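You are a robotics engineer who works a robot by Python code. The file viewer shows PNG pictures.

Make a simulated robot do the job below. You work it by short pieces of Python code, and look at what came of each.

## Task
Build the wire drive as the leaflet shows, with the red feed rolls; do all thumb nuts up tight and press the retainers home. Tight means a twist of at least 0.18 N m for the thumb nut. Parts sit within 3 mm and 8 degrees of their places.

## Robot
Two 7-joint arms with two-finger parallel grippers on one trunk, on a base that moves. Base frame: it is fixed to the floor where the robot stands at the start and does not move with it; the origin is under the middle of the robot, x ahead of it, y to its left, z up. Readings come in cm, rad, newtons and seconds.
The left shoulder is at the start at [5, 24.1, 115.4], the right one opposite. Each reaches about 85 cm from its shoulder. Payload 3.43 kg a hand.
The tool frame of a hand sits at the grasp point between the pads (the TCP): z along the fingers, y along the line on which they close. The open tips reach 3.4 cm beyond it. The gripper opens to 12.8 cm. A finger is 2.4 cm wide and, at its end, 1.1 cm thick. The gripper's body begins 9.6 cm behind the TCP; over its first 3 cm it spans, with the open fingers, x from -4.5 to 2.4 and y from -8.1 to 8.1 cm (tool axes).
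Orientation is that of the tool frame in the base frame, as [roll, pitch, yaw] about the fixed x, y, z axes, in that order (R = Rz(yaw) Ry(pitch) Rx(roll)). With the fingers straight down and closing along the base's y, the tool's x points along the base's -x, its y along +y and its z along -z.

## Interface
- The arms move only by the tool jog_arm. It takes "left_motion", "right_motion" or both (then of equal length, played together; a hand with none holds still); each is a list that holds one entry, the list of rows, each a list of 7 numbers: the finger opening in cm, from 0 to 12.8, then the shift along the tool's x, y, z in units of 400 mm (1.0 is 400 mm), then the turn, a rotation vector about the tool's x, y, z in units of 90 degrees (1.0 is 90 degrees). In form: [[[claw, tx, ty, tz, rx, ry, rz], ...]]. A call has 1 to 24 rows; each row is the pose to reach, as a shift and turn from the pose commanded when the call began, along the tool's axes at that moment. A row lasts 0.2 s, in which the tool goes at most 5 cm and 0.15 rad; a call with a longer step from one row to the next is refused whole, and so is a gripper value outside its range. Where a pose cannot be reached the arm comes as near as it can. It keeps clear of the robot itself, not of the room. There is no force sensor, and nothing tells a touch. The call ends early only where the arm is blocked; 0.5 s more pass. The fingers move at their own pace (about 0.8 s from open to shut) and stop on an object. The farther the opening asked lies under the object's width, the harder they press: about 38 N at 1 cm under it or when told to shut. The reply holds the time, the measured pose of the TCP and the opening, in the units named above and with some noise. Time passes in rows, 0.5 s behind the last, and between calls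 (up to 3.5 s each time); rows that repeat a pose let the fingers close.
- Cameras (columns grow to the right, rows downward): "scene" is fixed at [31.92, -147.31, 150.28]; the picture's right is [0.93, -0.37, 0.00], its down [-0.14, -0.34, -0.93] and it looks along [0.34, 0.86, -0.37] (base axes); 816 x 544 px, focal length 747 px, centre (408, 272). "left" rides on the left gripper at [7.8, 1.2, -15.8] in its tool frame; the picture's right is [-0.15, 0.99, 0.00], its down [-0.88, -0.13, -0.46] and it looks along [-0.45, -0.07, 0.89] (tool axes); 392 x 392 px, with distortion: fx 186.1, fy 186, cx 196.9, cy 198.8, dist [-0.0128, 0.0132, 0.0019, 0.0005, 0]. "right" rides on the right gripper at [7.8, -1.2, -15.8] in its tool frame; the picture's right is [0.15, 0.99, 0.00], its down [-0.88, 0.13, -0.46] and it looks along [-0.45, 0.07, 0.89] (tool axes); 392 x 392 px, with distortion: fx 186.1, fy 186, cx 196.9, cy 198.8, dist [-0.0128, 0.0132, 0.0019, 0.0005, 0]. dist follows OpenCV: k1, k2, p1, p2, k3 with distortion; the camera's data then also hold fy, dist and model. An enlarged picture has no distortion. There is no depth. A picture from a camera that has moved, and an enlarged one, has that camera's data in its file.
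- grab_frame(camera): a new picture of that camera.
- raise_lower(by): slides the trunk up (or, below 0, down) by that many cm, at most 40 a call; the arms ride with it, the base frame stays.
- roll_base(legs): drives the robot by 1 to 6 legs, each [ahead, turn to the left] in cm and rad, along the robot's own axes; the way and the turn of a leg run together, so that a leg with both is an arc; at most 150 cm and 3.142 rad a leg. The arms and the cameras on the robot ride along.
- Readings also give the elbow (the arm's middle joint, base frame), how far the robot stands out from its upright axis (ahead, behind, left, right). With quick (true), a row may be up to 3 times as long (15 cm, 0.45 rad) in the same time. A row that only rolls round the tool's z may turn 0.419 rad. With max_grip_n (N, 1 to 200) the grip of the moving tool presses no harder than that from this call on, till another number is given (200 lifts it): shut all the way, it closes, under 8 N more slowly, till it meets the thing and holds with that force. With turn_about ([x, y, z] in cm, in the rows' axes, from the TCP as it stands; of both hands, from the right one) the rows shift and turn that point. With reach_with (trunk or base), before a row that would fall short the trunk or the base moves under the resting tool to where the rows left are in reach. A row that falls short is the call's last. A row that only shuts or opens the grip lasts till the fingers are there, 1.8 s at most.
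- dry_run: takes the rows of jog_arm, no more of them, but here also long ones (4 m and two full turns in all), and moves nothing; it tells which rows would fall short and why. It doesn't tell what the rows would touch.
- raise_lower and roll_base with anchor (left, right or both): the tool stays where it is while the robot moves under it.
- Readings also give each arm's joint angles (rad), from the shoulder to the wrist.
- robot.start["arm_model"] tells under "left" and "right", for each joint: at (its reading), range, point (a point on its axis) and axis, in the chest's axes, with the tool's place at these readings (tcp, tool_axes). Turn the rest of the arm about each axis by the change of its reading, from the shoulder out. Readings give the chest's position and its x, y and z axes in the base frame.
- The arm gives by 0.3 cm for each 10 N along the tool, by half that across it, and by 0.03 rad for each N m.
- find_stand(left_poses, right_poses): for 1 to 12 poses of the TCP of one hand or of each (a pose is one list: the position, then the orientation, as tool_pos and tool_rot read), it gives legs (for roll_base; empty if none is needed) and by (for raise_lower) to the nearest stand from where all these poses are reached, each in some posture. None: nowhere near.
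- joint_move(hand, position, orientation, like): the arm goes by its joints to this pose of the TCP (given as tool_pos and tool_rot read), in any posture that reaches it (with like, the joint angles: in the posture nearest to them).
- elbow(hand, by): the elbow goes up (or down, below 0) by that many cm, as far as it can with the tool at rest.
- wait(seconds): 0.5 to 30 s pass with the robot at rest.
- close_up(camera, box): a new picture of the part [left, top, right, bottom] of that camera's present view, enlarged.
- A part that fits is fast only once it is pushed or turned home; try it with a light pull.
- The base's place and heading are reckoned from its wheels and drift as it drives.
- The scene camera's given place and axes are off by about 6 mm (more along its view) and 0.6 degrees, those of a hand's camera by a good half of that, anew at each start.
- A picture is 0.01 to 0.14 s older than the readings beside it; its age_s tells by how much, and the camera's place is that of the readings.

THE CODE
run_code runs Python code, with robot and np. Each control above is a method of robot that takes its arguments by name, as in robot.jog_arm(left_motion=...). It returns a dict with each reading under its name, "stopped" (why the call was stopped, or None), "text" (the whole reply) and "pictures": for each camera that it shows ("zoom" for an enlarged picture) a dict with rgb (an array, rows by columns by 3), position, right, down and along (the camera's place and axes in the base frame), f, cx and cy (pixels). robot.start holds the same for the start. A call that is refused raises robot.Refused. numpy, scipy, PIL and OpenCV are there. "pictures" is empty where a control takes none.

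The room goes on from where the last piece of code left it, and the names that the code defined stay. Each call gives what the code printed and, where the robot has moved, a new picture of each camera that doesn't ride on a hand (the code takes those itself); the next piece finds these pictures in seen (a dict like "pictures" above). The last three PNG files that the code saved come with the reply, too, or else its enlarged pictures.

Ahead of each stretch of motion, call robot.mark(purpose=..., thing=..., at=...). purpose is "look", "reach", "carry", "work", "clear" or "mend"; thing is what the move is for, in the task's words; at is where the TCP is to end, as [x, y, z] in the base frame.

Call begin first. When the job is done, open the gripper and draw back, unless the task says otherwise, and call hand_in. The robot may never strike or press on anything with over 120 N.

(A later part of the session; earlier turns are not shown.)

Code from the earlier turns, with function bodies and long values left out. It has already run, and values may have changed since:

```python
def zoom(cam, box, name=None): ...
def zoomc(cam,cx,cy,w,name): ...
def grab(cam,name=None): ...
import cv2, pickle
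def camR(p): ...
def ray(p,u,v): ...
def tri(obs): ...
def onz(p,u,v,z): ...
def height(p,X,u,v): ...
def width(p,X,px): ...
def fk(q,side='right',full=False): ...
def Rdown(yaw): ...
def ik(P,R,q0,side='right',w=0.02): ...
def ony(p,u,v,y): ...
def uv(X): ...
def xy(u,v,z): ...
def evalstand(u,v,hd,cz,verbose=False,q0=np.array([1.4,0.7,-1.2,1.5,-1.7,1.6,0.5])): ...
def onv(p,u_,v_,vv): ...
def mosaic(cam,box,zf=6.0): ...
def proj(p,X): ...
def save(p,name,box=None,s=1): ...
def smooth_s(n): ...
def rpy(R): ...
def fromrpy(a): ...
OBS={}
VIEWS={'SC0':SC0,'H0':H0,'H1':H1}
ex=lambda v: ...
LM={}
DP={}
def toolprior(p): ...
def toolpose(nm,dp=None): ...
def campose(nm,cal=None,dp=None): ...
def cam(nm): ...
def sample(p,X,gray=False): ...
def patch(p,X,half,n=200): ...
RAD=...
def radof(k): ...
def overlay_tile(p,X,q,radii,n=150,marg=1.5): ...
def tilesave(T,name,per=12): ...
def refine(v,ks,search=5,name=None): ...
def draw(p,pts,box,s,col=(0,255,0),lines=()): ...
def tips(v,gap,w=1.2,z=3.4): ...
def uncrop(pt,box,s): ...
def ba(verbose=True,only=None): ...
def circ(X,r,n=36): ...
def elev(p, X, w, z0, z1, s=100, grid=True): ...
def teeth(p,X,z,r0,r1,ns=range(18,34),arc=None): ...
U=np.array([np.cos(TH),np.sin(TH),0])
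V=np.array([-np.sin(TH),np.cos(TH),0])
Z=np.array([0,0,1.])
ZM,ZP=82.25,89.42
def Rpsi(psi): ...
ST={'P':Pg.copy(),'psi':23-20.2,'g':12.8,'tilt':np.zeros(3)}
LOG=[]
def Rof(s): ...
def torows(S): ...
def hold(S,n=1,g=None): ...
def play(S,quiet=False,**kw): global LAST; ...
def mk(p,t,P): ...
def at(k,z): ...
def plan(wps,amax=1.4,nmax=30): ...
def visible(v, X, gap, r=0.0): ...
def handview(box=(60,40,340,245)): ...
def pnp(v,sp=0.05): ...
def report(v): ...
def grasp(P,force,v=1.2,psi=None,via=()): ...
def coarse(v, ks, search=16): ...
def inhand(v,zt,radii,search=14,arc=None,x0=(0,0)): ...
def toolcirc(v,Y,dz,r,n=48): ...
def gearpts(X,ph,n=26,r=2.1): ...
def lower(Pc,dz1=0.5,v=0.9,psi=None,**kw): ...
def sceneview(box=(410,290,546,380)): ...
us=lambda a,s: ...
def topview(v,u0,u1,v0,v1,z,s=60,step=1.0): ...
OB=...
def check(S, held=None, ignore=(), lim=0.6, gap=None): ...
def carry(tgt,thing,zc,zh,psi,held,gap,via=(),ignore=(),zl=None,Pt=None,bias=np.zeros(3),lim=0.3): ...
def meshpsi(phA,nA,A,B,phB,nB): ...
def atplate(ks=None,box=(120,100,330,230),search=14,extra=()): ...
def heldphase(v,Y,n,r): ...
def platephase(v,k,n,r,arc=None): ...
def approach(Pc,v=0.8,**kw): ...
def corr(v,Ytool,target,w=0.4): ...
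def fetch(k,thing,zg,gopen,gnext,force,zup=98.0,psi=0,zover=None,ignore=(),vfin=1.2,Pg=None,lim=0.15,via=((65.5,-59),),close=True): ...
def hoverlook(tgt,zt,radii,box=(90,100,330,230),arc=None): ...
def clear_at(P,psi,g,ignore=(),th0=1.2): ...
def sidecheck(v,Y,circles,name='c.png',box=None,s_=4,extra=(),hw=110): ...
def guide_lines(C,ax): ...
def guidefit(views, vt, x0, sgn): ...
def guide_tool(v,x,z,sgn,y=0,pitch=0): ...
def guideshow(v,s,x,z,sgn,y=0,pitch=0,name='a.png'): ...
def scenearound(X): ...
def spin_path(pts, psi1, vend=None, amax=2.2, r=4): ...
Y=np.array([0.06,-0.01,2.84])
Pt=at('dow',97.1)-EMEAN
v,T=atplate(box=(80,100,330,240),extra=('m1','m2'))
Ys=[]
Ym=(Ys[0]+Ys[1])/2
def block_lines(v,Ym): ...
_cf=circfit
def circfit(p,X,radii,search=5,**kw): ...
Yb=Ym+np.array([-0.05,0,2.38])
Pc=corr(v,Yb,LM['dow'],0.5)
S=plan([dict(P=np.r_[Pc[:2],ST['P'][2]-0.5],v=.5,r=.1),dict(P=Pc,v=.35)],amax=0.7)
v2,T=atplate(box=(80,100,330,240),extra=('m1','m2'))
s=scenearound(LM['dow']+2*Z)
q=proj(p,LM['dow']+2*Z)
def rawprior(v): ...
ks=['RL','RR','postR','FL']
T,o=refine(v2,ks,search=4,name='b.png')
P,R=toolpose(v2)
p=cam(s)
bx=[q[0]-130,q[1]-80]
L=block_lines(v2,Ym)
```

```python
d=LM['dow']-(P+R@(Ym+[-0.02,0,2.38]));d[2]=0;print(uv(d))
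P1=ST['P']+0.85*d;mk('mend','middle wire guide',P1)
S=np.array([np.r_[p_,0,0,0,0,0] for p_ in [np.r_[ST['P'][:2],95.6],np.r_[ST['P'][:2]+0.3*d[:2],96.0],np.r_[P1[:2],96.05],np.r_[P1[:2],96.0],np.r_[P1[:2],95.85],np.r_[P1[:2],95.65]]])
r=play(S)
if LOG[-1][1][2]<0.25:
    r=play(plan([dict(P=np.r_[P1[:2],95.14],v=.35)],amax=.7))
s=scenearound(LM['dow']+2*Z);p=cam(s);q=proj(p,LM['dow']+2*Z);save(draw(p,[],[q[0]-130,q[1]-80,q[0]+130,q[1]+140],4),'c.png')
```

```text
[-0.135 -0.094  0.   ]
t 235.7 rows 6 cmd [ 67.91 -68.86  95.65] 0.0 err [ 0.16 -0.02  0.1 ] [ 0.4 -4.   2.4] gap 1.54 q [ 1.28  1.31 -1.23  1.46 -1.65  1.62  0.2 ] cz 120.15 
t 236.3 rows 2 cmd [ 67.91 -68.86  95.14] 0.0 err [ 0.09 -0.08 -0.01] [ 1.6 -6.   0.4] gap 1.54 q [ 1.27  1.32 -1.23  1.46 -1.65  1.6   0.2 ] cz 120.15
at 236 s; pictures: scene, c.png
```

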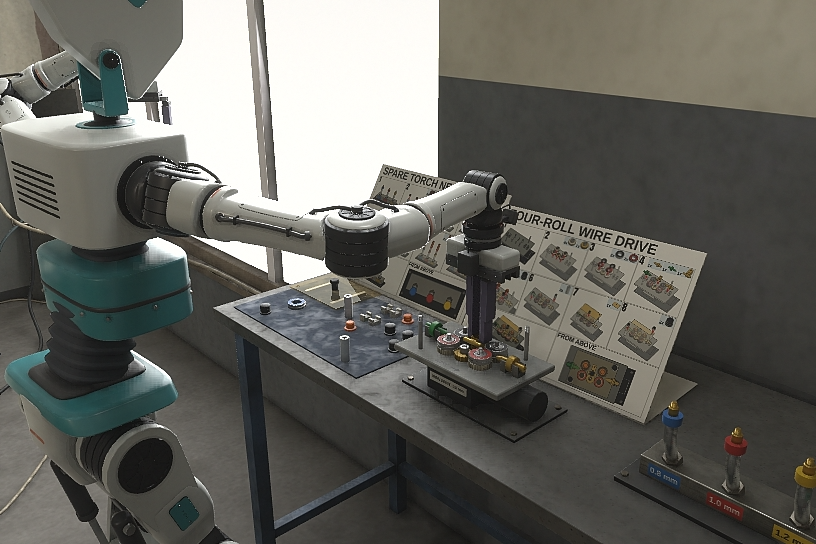

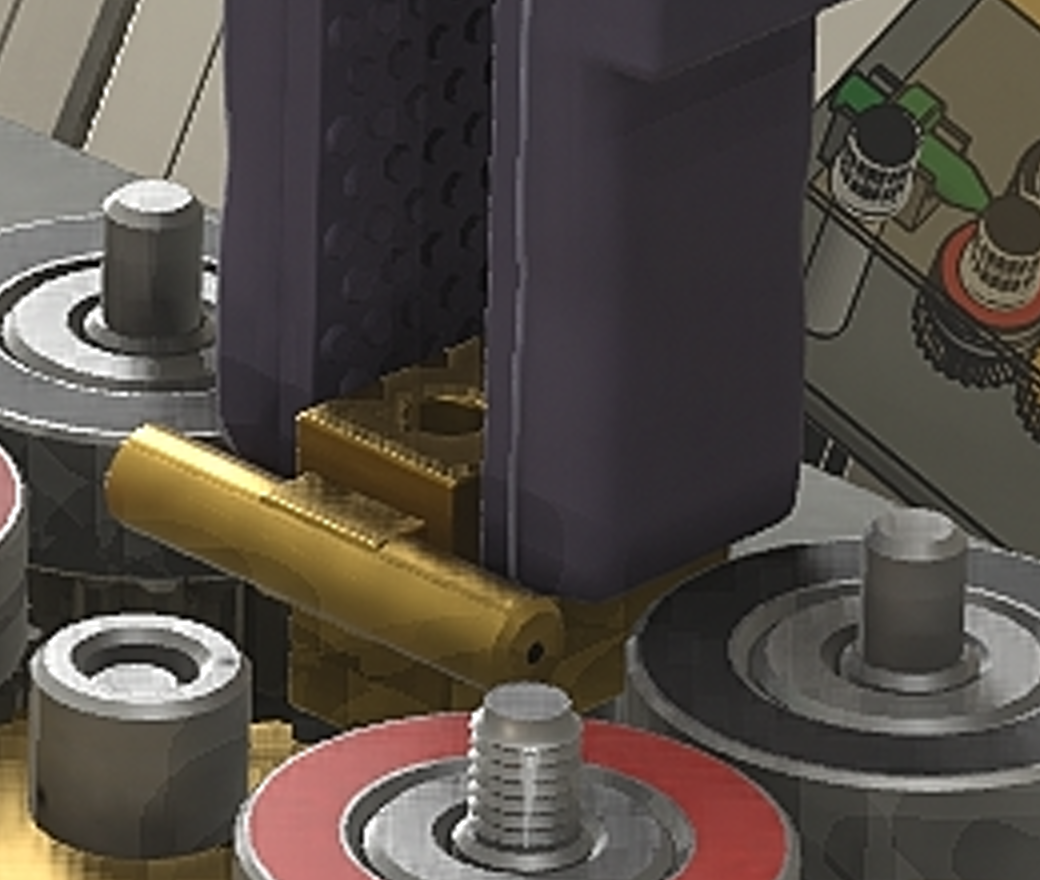

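```python
mk('clear','middle wire guide',ST['P']+2.5*Z)
r=play(hold(None,1,g=2.4))
def seat_block(C): return [[C+a*U+b*V for a,b in ((1.53,.78),(1.53,-.78),(-1.53,-.78),(-1.53,.78),(1.53,.78))]]
s=scenearound(LM['dow']+2*Z);p=cam(s);q=proj(p,LM['dow']+2*Z);save(draw(p,np.vstack(seat_block(at('dow',ZP+2.42))),[q[0]-130,q[1]-80,q[0]+130,q[1]+140],4),'c.png')
v=handview((130,110,270,230));p=cam(v);save(draw(p,np.vstack(seat_block(at('dow',ZP+2.42))),[100,100,750,650],1.5),'a.png')
```

```text
t 237.2 rows 1 cmd [ 67.91 -68.86  95.14] 0.0 err [ 0.08 -0.1  -0.01] [ 0.4 -6.   0.4] gap 2.43 q [ 1.27  1.32 -1.23  1.46 -1.65  1.6   0.2 ] cz 120.15
at 237 s; pictures: scene, c.png, a.png
```

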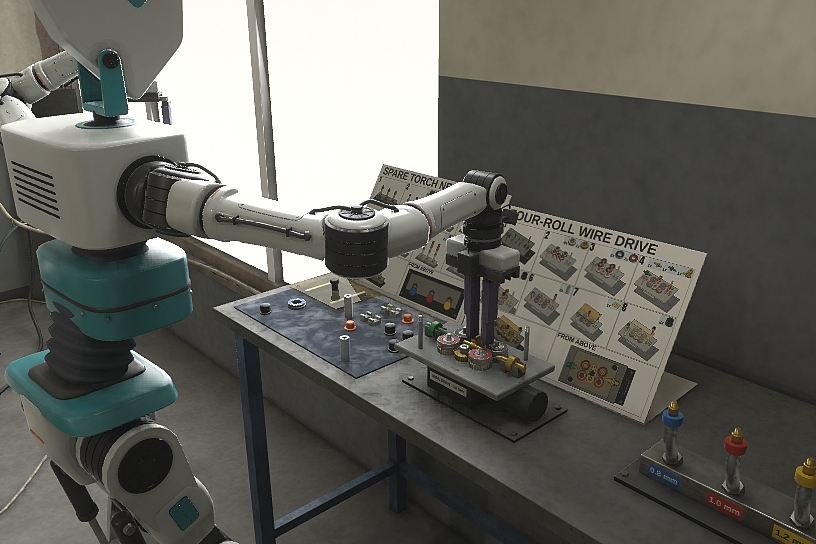

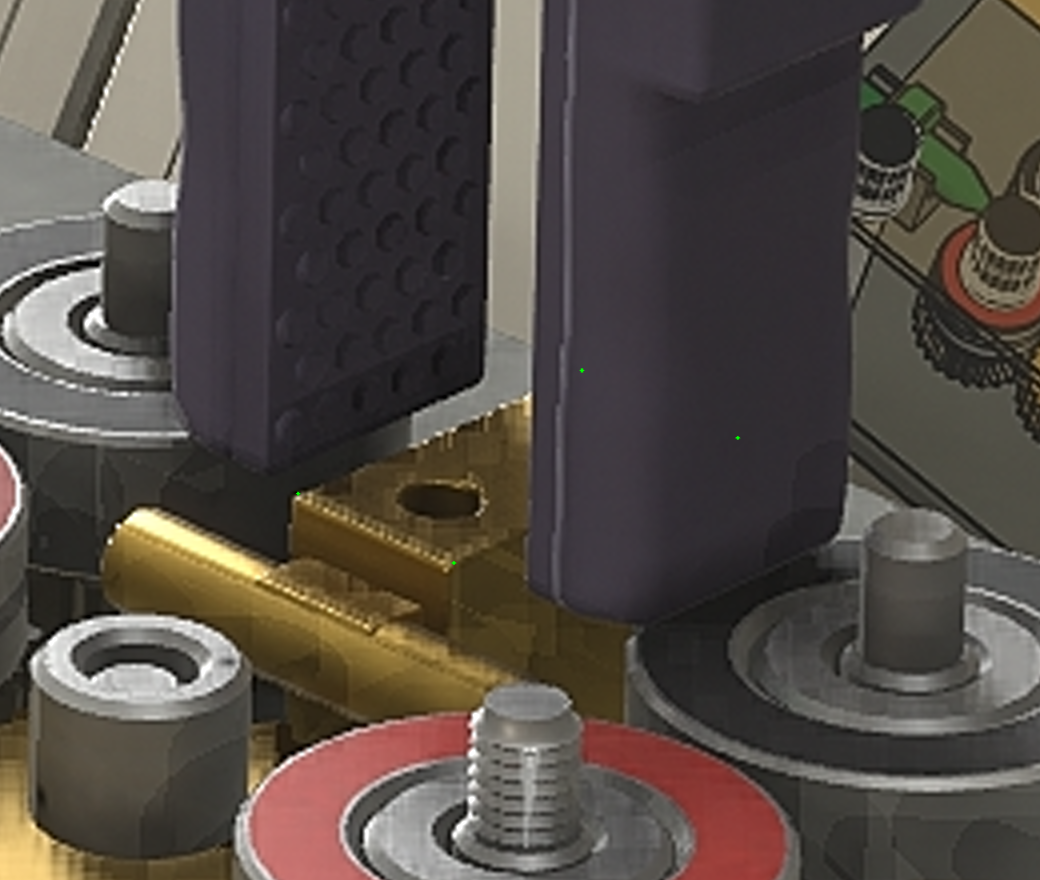

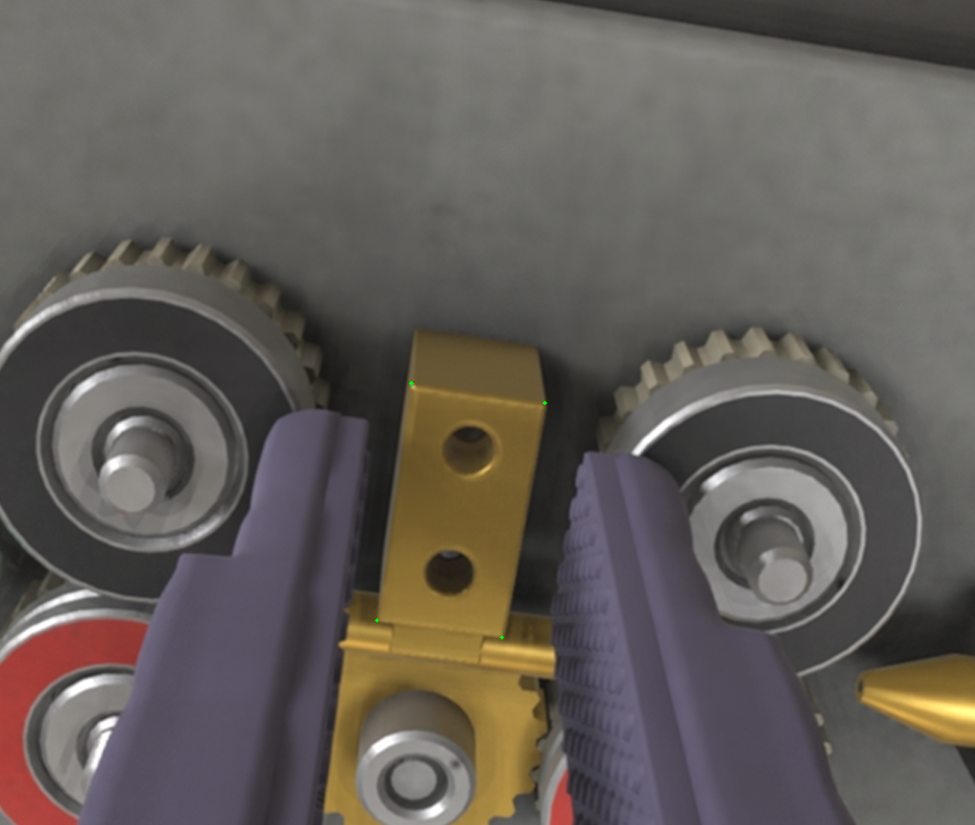

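```python
for i,uu in enumerate((67.4,68.95)): OB['midP%d'%i]=(xy(uu,-68.82,0),.9,91.85)
for i,uu in enumerate((71.15,77.16)):
    for j,vv in enumerate((-32.6,-35.6)): OB['cradle%d%d'%(i,j)]=(xy(uu,vv,0),1.3,83.8)
EMEAN=0.06*U+0.0*V+0.05*Z;GB=-0.08*U
r=fetch('ret0','retainer',86.1,2.4,2.8,38,psi=0,ignore=('midP0','midP1'),via=((67.5,-59),),zup=97.5,zover=93.0,lim=0.03)
assert 1.5<r['right_finger_gap']<1.95
r=carry('RL','retainer',98.3,96.85,0,(1.3,3.85),1.75,via=[(67.5,-57)],bias=-EMEAN,zl=95,ignore=('RL',))
PLATEK=['FL','FR','RL','RR','PIN','postL','postR']
v,Y=hoverlook('RL',2.1,RAD['ret'],box=(110,100,350,240))
s=sidecheck(v,Y,[(0,.7),(1.42,1.3),(1.75,1.3)],s_=5,hw=90)
```

```text
clearance {'RRroll': 0.07, 'RLroll': 0.07} plate 2.62
t 241.1 rows 17 cmd [ 65.67 -34.05  86.1 ] 0.0 err [ 0.07  0.1  -0.01] [-0.6 -1.   2.4] gap 2.39 q [ 1.2   0.68 -1.41  1.76 -1.87  1.55  1.14] cz 120.0 
Traceback (most recent call last):
  File "code66", line 7, in <module>
    assert 1.5<r['right_finger_gap']<1.95
           ^^^^^^^^^^^^^^^^^^^^^^^^^^^^^^
AssertionError
at 241 s; pictures: scene
```

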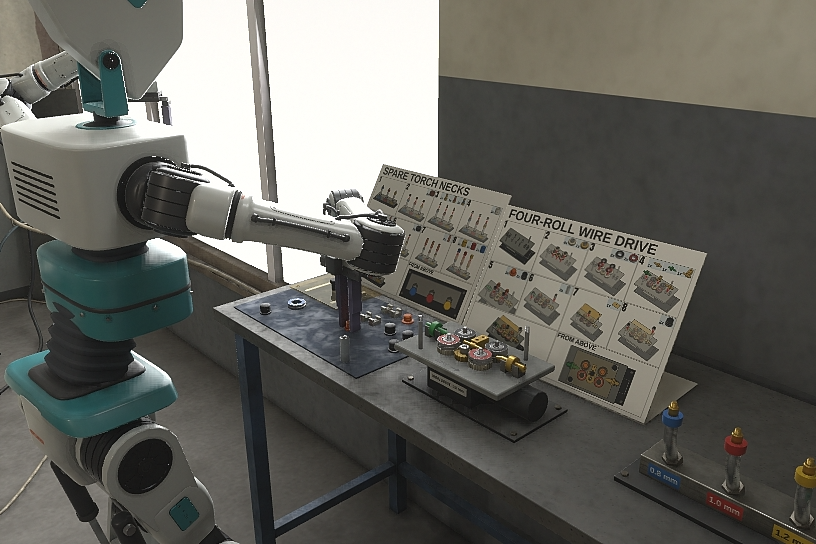

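```python
v=handview((150,130,250,215));save(VIEWS[v],'a.png',s=2)
s=scenearound(LM['ret0']);p=cam(s);q=proj(p,LM['ret0']);save(draw(p,list(circ(LM['ret0'],.7,24))+list(circ(at('ret0',82.25),1.3,24)),[q[0]-100,q[1]-70,q[0]+100,q[1]+100],5),'c.png')
save(elev(cam('SC0'),LM['ret0'],1.6,81.2,84.8,250),'b.png')
```

```text
at 241 s; pictures: a.png, c.png, b.png
```

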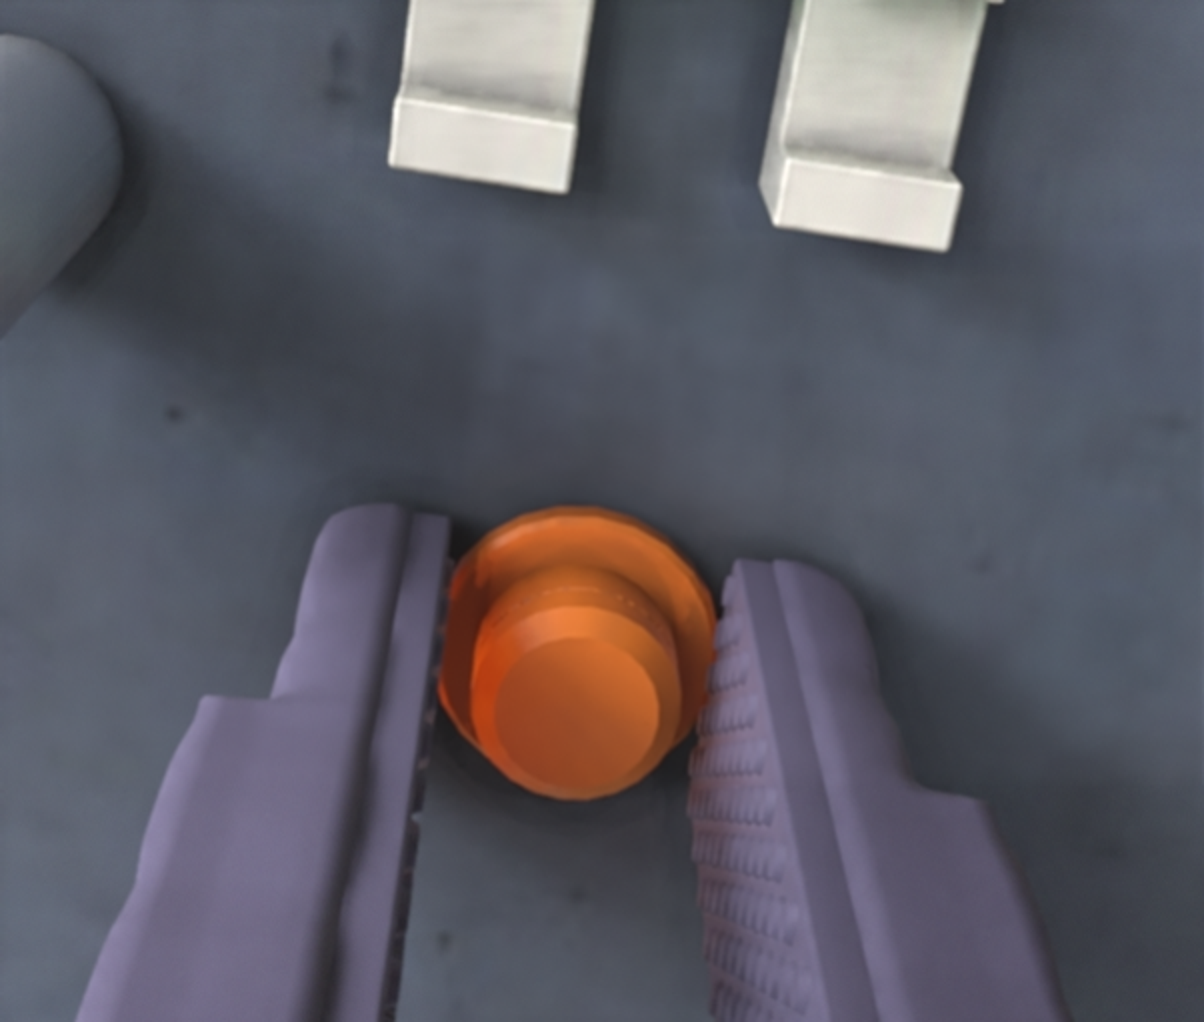

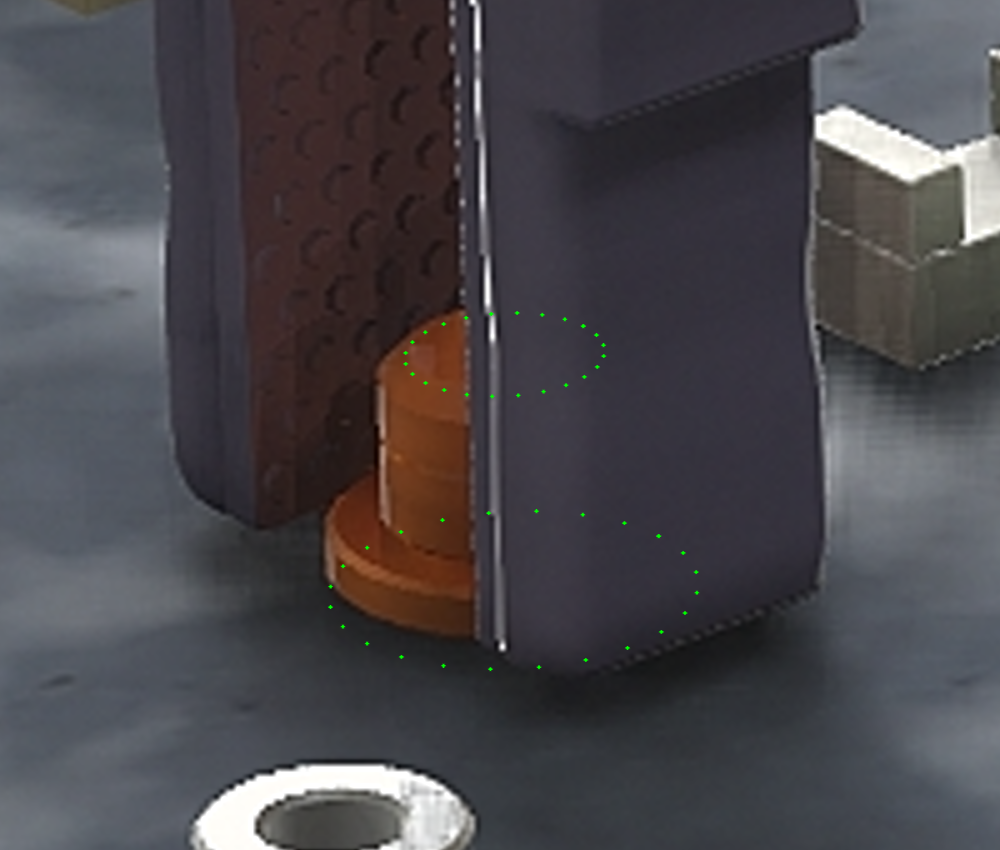

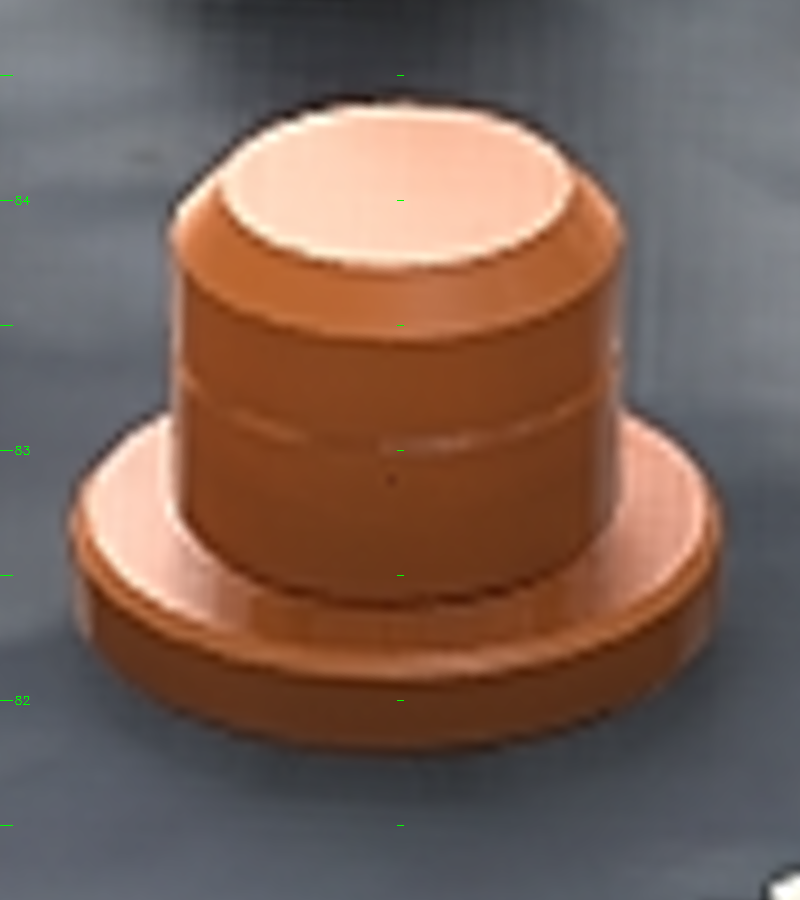

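```python
ZM=82.37
for k in ('ret0','ret1','sp0','sp1','nut1','FL','RL','postL','postR','FR','RR'): print(k,uv(LM[k]).round(2),end='; ')
print()
mk('mend','retainer',ST['P']+0.25*Z)
S=hold(None,1,g=2.8);S2=S.copy();S2[:,2]+=0.25;S=hold(hold(np.vstack([S,S2]),1),1,g=0)
r=play(S,max_grip_n=38)
assert 1.5<r['right_finger_gap']<1.95
r=carry('RL','retainer',98.4,97.0,0,(1.3,4.0),1.75,via=[(67.5,-57)],bias=-EMEAN,zl=95,ignore=('RL',))
PLATEK=['FL','FR','RL','RR','PIN','postL','postR']
v,Y=hoverlook('RL',2.28,RAD['ret'],box=(110,100,350,240))
s=sidecheck(v,Y,[(0,.7),(1.33,1.27),(1.68,1.27)],s_=5,hw=90)
```

```text
ret0 [ 65.75 -34.05  84.07]; ret1 [ 76.97 -39.72  84.08]; sp0 [ 69.35 -28.77  87.3 ]; sp1 [ 56.29 -44.63  87.29]; nut1 [ 70.48 -41.35  84.23]; FL [ 64.14 -65.02  92.7 ]; RL [ 68.22 -65.01  92.7 ]; postL [ 60.97 -61.03  95.88]; postR [ 71.39 -76.61  95.88]; FR [ 64.13 -72.63  92.7 ]; RR [ 68.23 -72.61  92.7 ]; 
t 242.7 rows 4 cmd [ 65.67 -34.05  86.35] 0.0 err [-0.02 -0.01  0.04] [-0.6 -1.   2.4] gap 1.65 q [ 1.2   0.68 -1.41  1.77 -1.86  1.55  1.14] cz 120.0 
  clearance {} plate 3.83
t 245.8 rows 13 cmd [ 68.16 -65.01  96.95] 0.0 err [ 0.03 -0.    0.11] [-1.6 -1.   2.4] gap 1.64 q [ 1.29  1.28 -1.2   1.54 -1.66  1.67  0.32] cz 120.0 
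(np.float64(4.4780047104161245), 3, 0) ['FL', 'FR', 'RR', 'postR']
H46 pnp [-0.01   0.052  0.017] [0.1 0.2 0.2] {'FL': (-0.3, 0.2), 'FR': (0.2, 0.3), 'RR': (-0.1, 0.0), 'postR': (-0.0, -0.3)}
H46 true-cmd [0.006 0.05  0.072] rot [-1.7  0.7  1.3]
in hand [ 0.164 -0.016  2.28 ] [0.696]
at 246 s; pictures: scene, b.png, a.png, c.png
```

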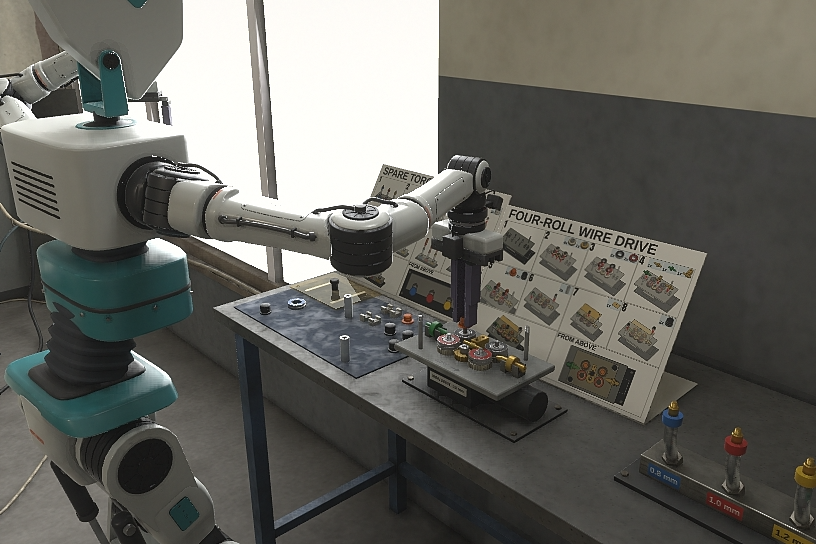

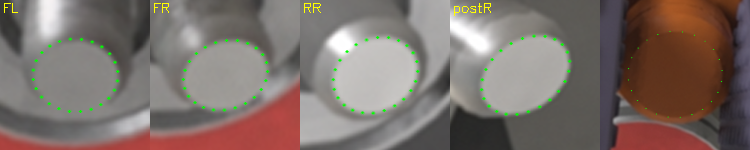

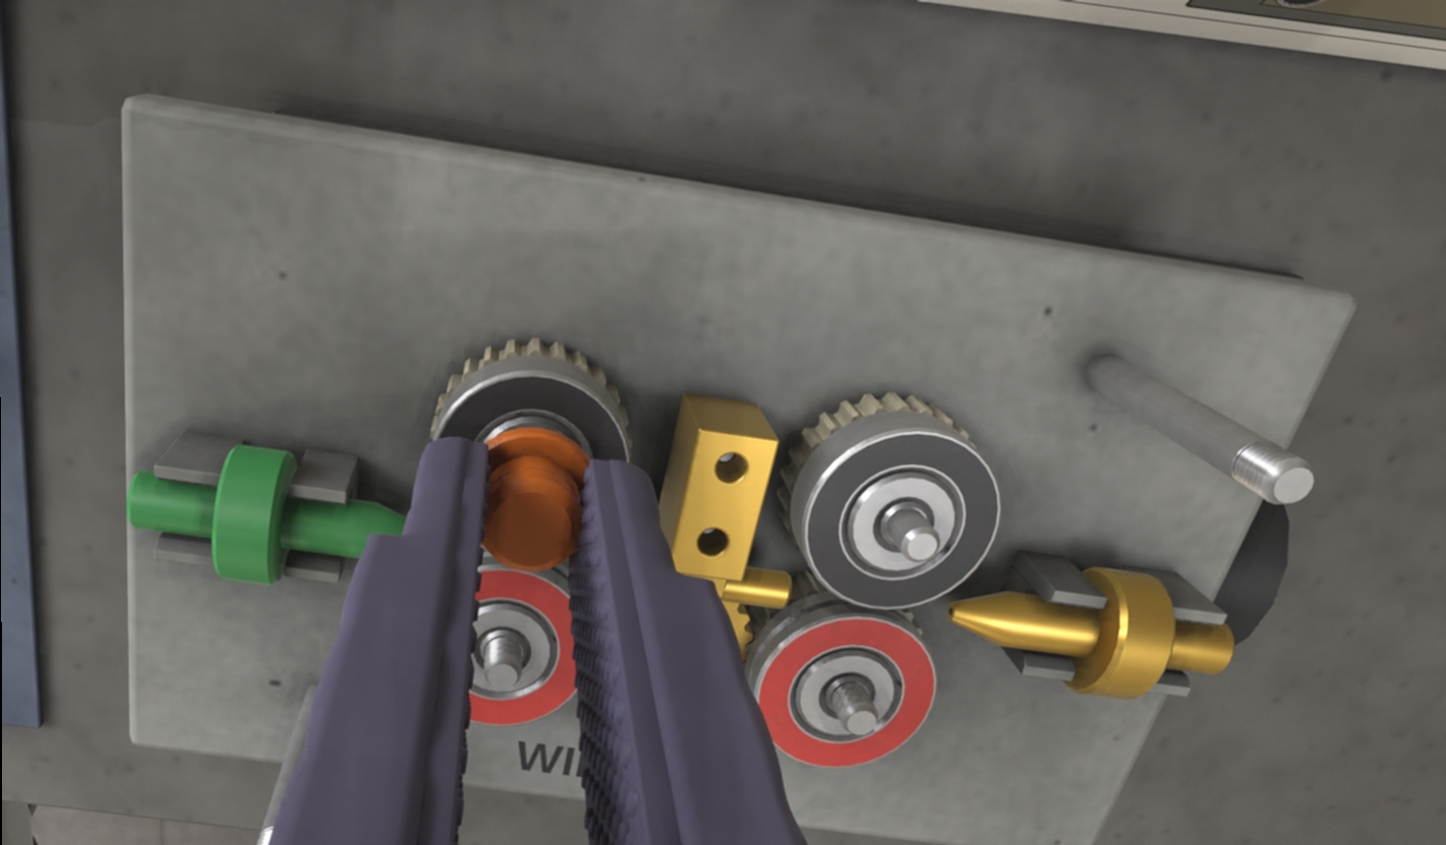

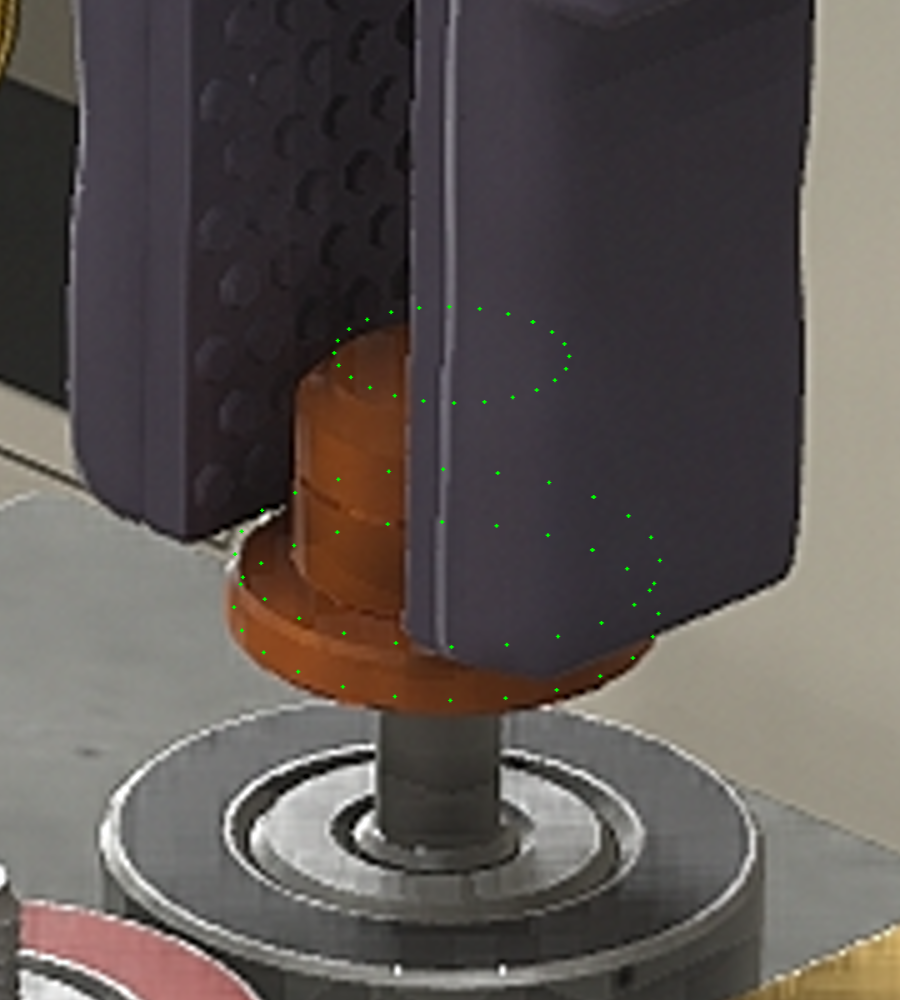

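```python
Y,t,rs=inhand(v,2.37,RAD['ret']);print(Y)
Yb=Y+[0,0,1.7];Pc=corr(v,Yb,at('RL',91.7),0.5);print(uv(Pc));mk('work','retainer',Pc)
def rows_abs(pts,psi=None,g=None):
    return np.array([np.r_[p_,ST['psi'] if psi is None else psi,ST['g'] if g is None else g,ST['tilt']] for p_ in pts])
zs=Pc[2]+np.array([1.22,1.1,0.9,0.65,0.4,0.2])
r=play(rows_abs([np.r_[Pc[:2],z] for z in zs]))
def ret_show(k,name='c.png',top=93.4):
    s=scenearound(at(k,92.5));p=cam(s);q=proj(p,at(k,92.5));im=draw(p,list(circ(at(k,top),.7,24))+list(circ(at(k,top-1.7),1.27,24))+list(circ(at(k,top-1.35),1.27,24)),[q[0]-90,q[1]-70,q[0]+90,q[1]+90],5);
    if name: save(im,name)
    return im
ret_show('RL');
```

```text
[ 0.125 -0.01   2.37 ]
[ 68.067 -65.041  95.709]
t 247.3 rows 6 cmd [ 68.07 -65.04  95.91] 0.0 err [0.05 0.01 0.11] [-1.6 -1.   2.4] gap 1.64 q [ 1.27  1.28 -1.21  1.54 -1.66  1.65  0.32] cz 120.0
at 247 s; pictures: scene, c.png
```

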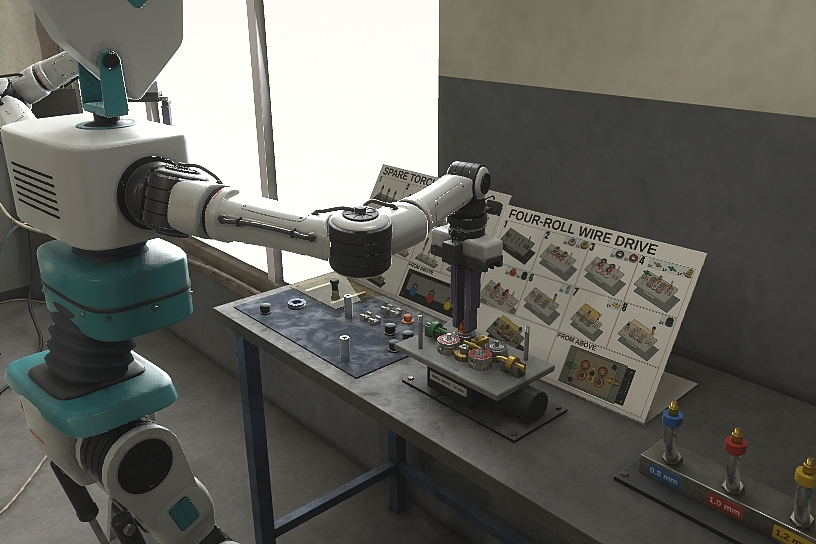

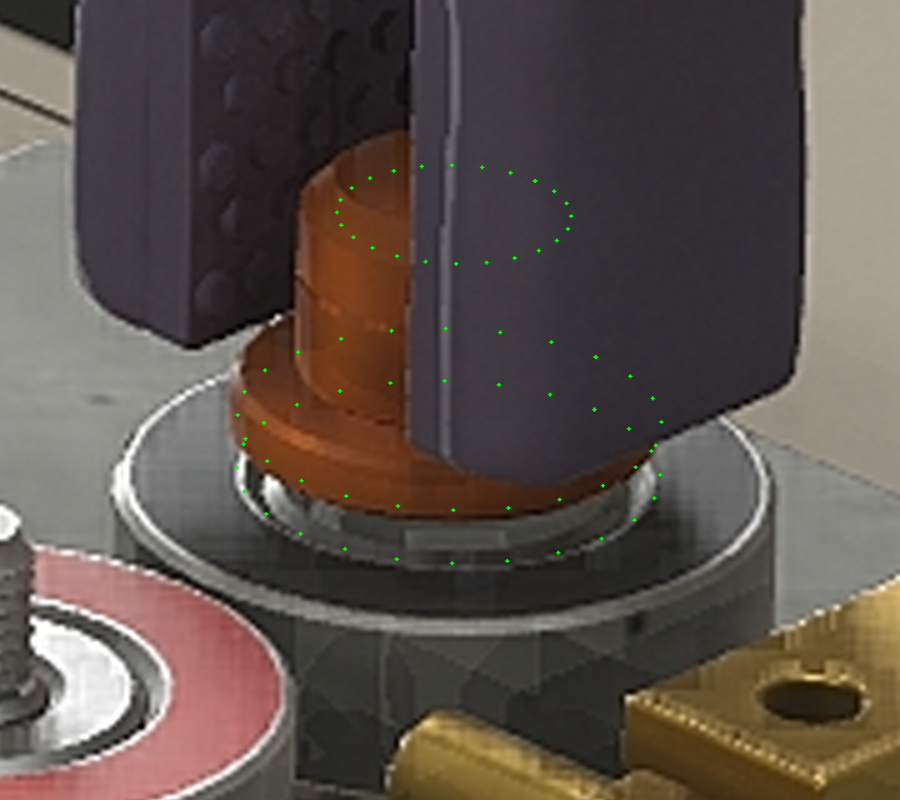

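```python
r=play(rows_abs([np.r_[Pc[:2],z] for z in Pc[2]+np.array([0,-0.25,-0.5,-0.7,-0.8,-0.8])]))
ret_show('RL');
```

```text
t 248.6 rows 6 cmd [ 68.07 -65.04  94.91] 0.0 err [0.13 0.03 0.83] [-1.6 -4.   1.4] gap 1.64 q [ 1.26  1.28 -1.21  1.54 -1.66  1.64  0.32] cz 119.95
at 249 s; pictures: scene, c.png
```

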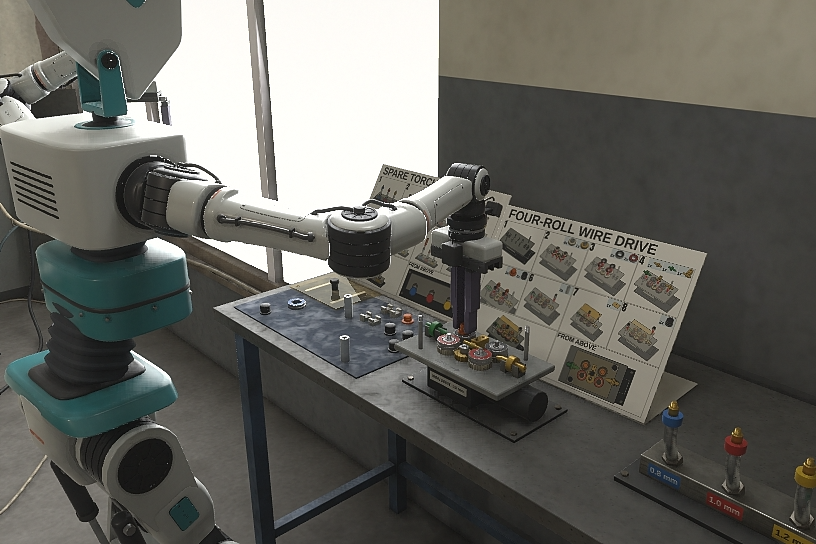

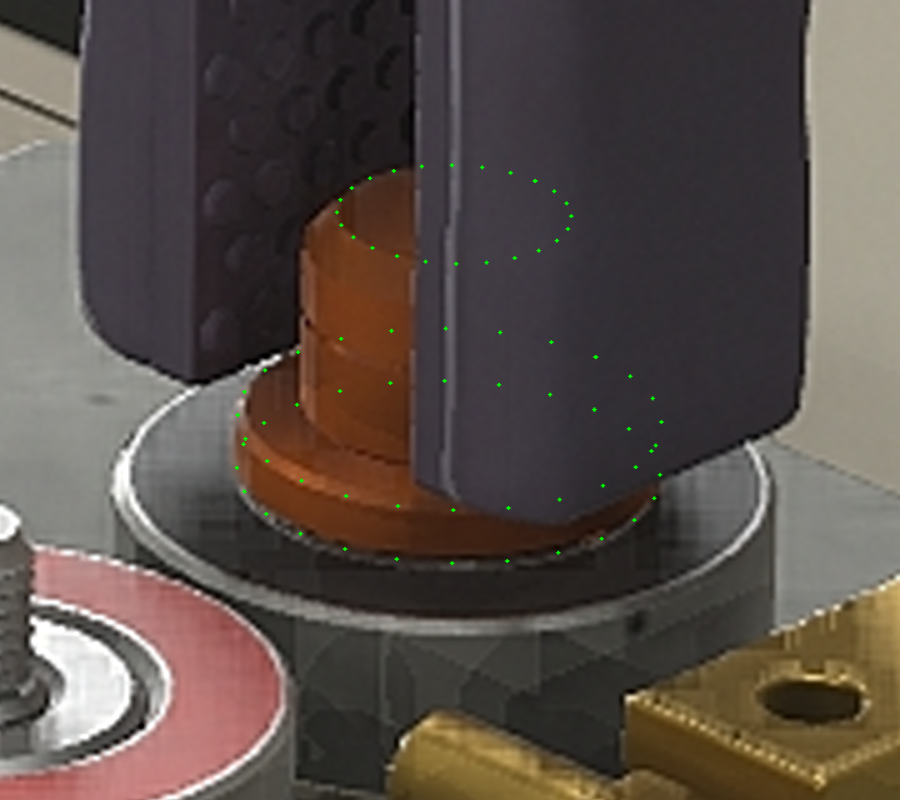

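```python
im0=ret_show('RL',None)
r=play(rows_abs([np.r_[Pc[:2],z] for z in Pc[2]+np.array([-0.4,0,0.18,0.25])]))
save(np.hstack([im0,ret_show('RL',None)]),'c.png')
```

```text
t 249.5 rows 4 cmd [ 68.07 -65.04  95.96] 0.0 err [ 0.15  0.03 -0.22] [ 1.6 -3.   0.4] gap 1.64 q [ 1.32  1.28 -1.27  1.54 -1.64  1.63  0.32] cz 119.77
at 250 s; pictures: scene, c.png
```

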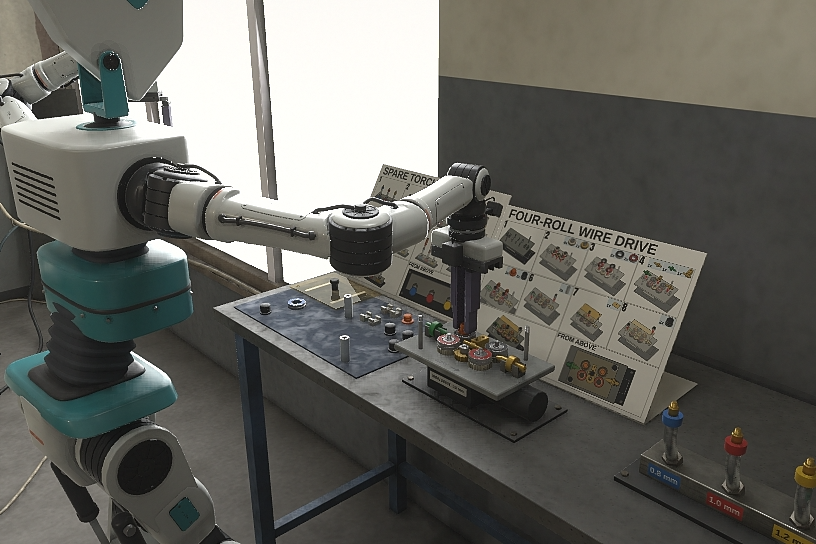

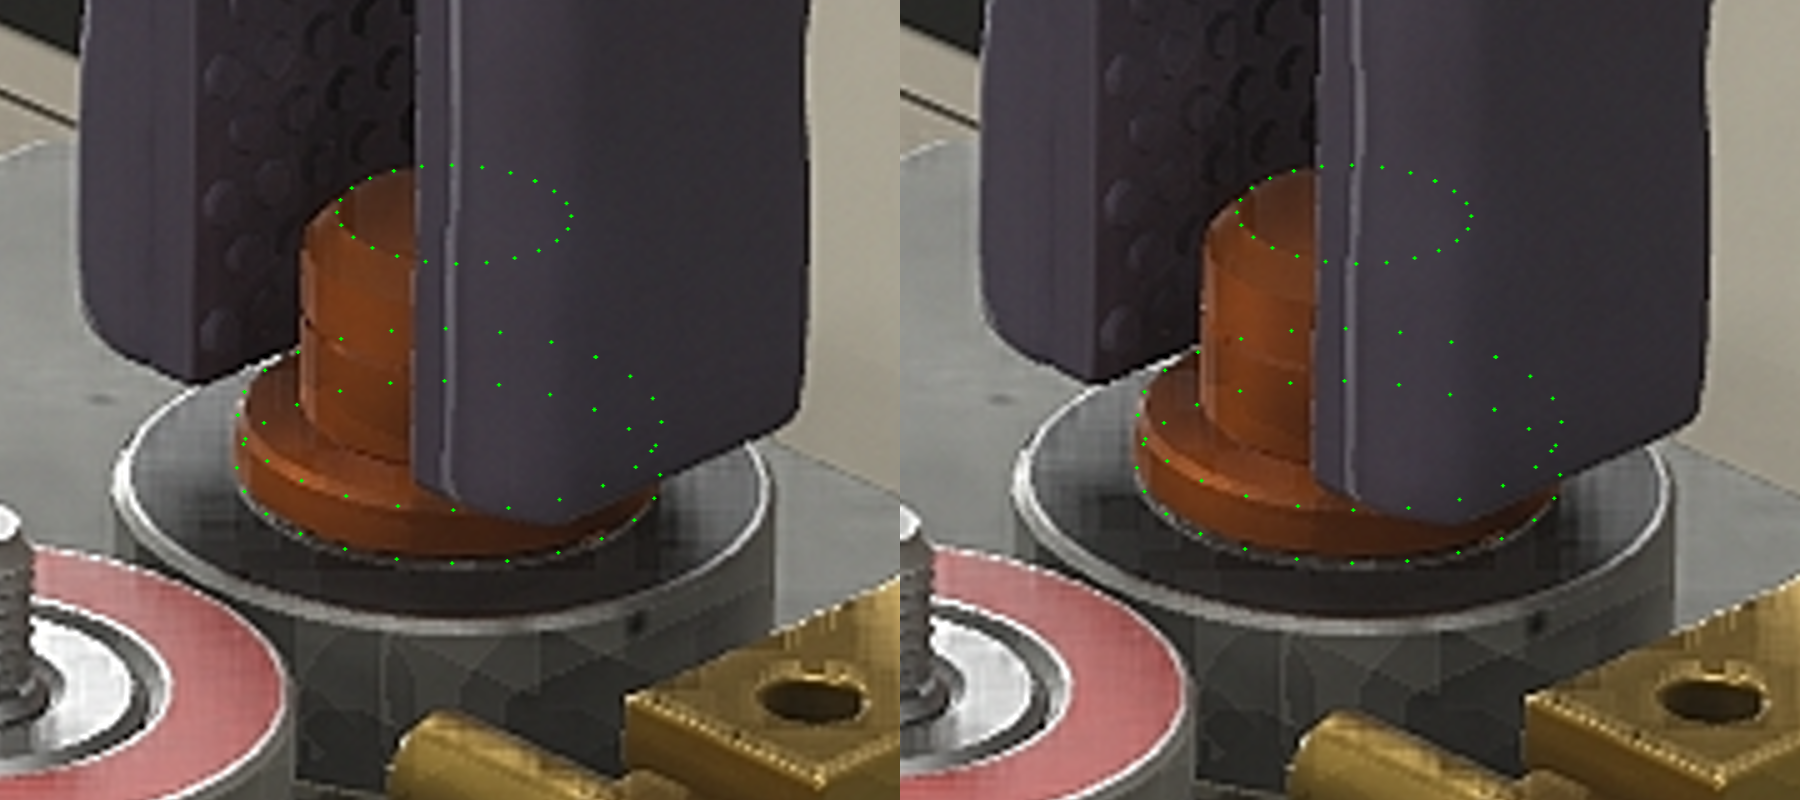

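```python
OB['RL']=(LM['RL'],.9,93.42)
r=fetch('ret1','retainer',86.33,2.7,2.8,38,psi=0,ignore=('RL',),via=(),zup=98.3,zover=93.5,lim=0.03,Pg=at('ret1',86.33)-0.06*U)
assert 1.5<r['right_finger_gap']<1.95
r=carry('RR','retainer',98.7,97.0,0,(1.3,4.0),1.75,bias=-EMEAN,zl=97,ignore=('RR',))
PLATEK=['FL','FR','RR','PIN','postL','postR']
v,Y=hoverlook('RR',2.3,RAD['ret'],box=(60,100,300,240))
s=sidecheck(v,Y,[(0,.7),(1.33,1.27),(1.68,1.27)],s_=5,hw=90)
```

```text
clearance {'cradle11': 0.27} plate 3.1
t 254.0 rows 15 cmd [ 76.91 -39.72  86.33] 0.0 err [0.03 0.06 0.03] [1.6 0.  0.4] gap 1.67 q [ 1.27  0.6  -1.38  1.26 -1.81  1.51  0.72] cz 119.72 
  clearance {} plate 3.83
t 257.1 rows 14 cmd [ 68.17 -72.61  96.95] 0.0 err [ 0.17 -0.23  0.05] [ 3.6 -0.  -0.6] gap 1.67 q [ 1.33  1.31 -1.23  1.32 -1.66  1.66  0.08] cz 119.72 
(np.float64(4.251393928579318), 1, 0) ['FL', 'FR', 'postR']
H52 pnp [0.013 0.023 0.034] [0.1 0.2 0.2] {'FL': (-0.3, -0.0), 'FR': (0.3, 0.6), 'postR': (-0.1, -0.4)}
H52 true-cmd [ 0.096 -0.094  0.059] rot [ 2.6  0.4 -0.4]
in hand [ 0.066 -0.01   2.3  ] [0.695]
at 257 s; pictures: scene, b.png, a.png, c.png
```

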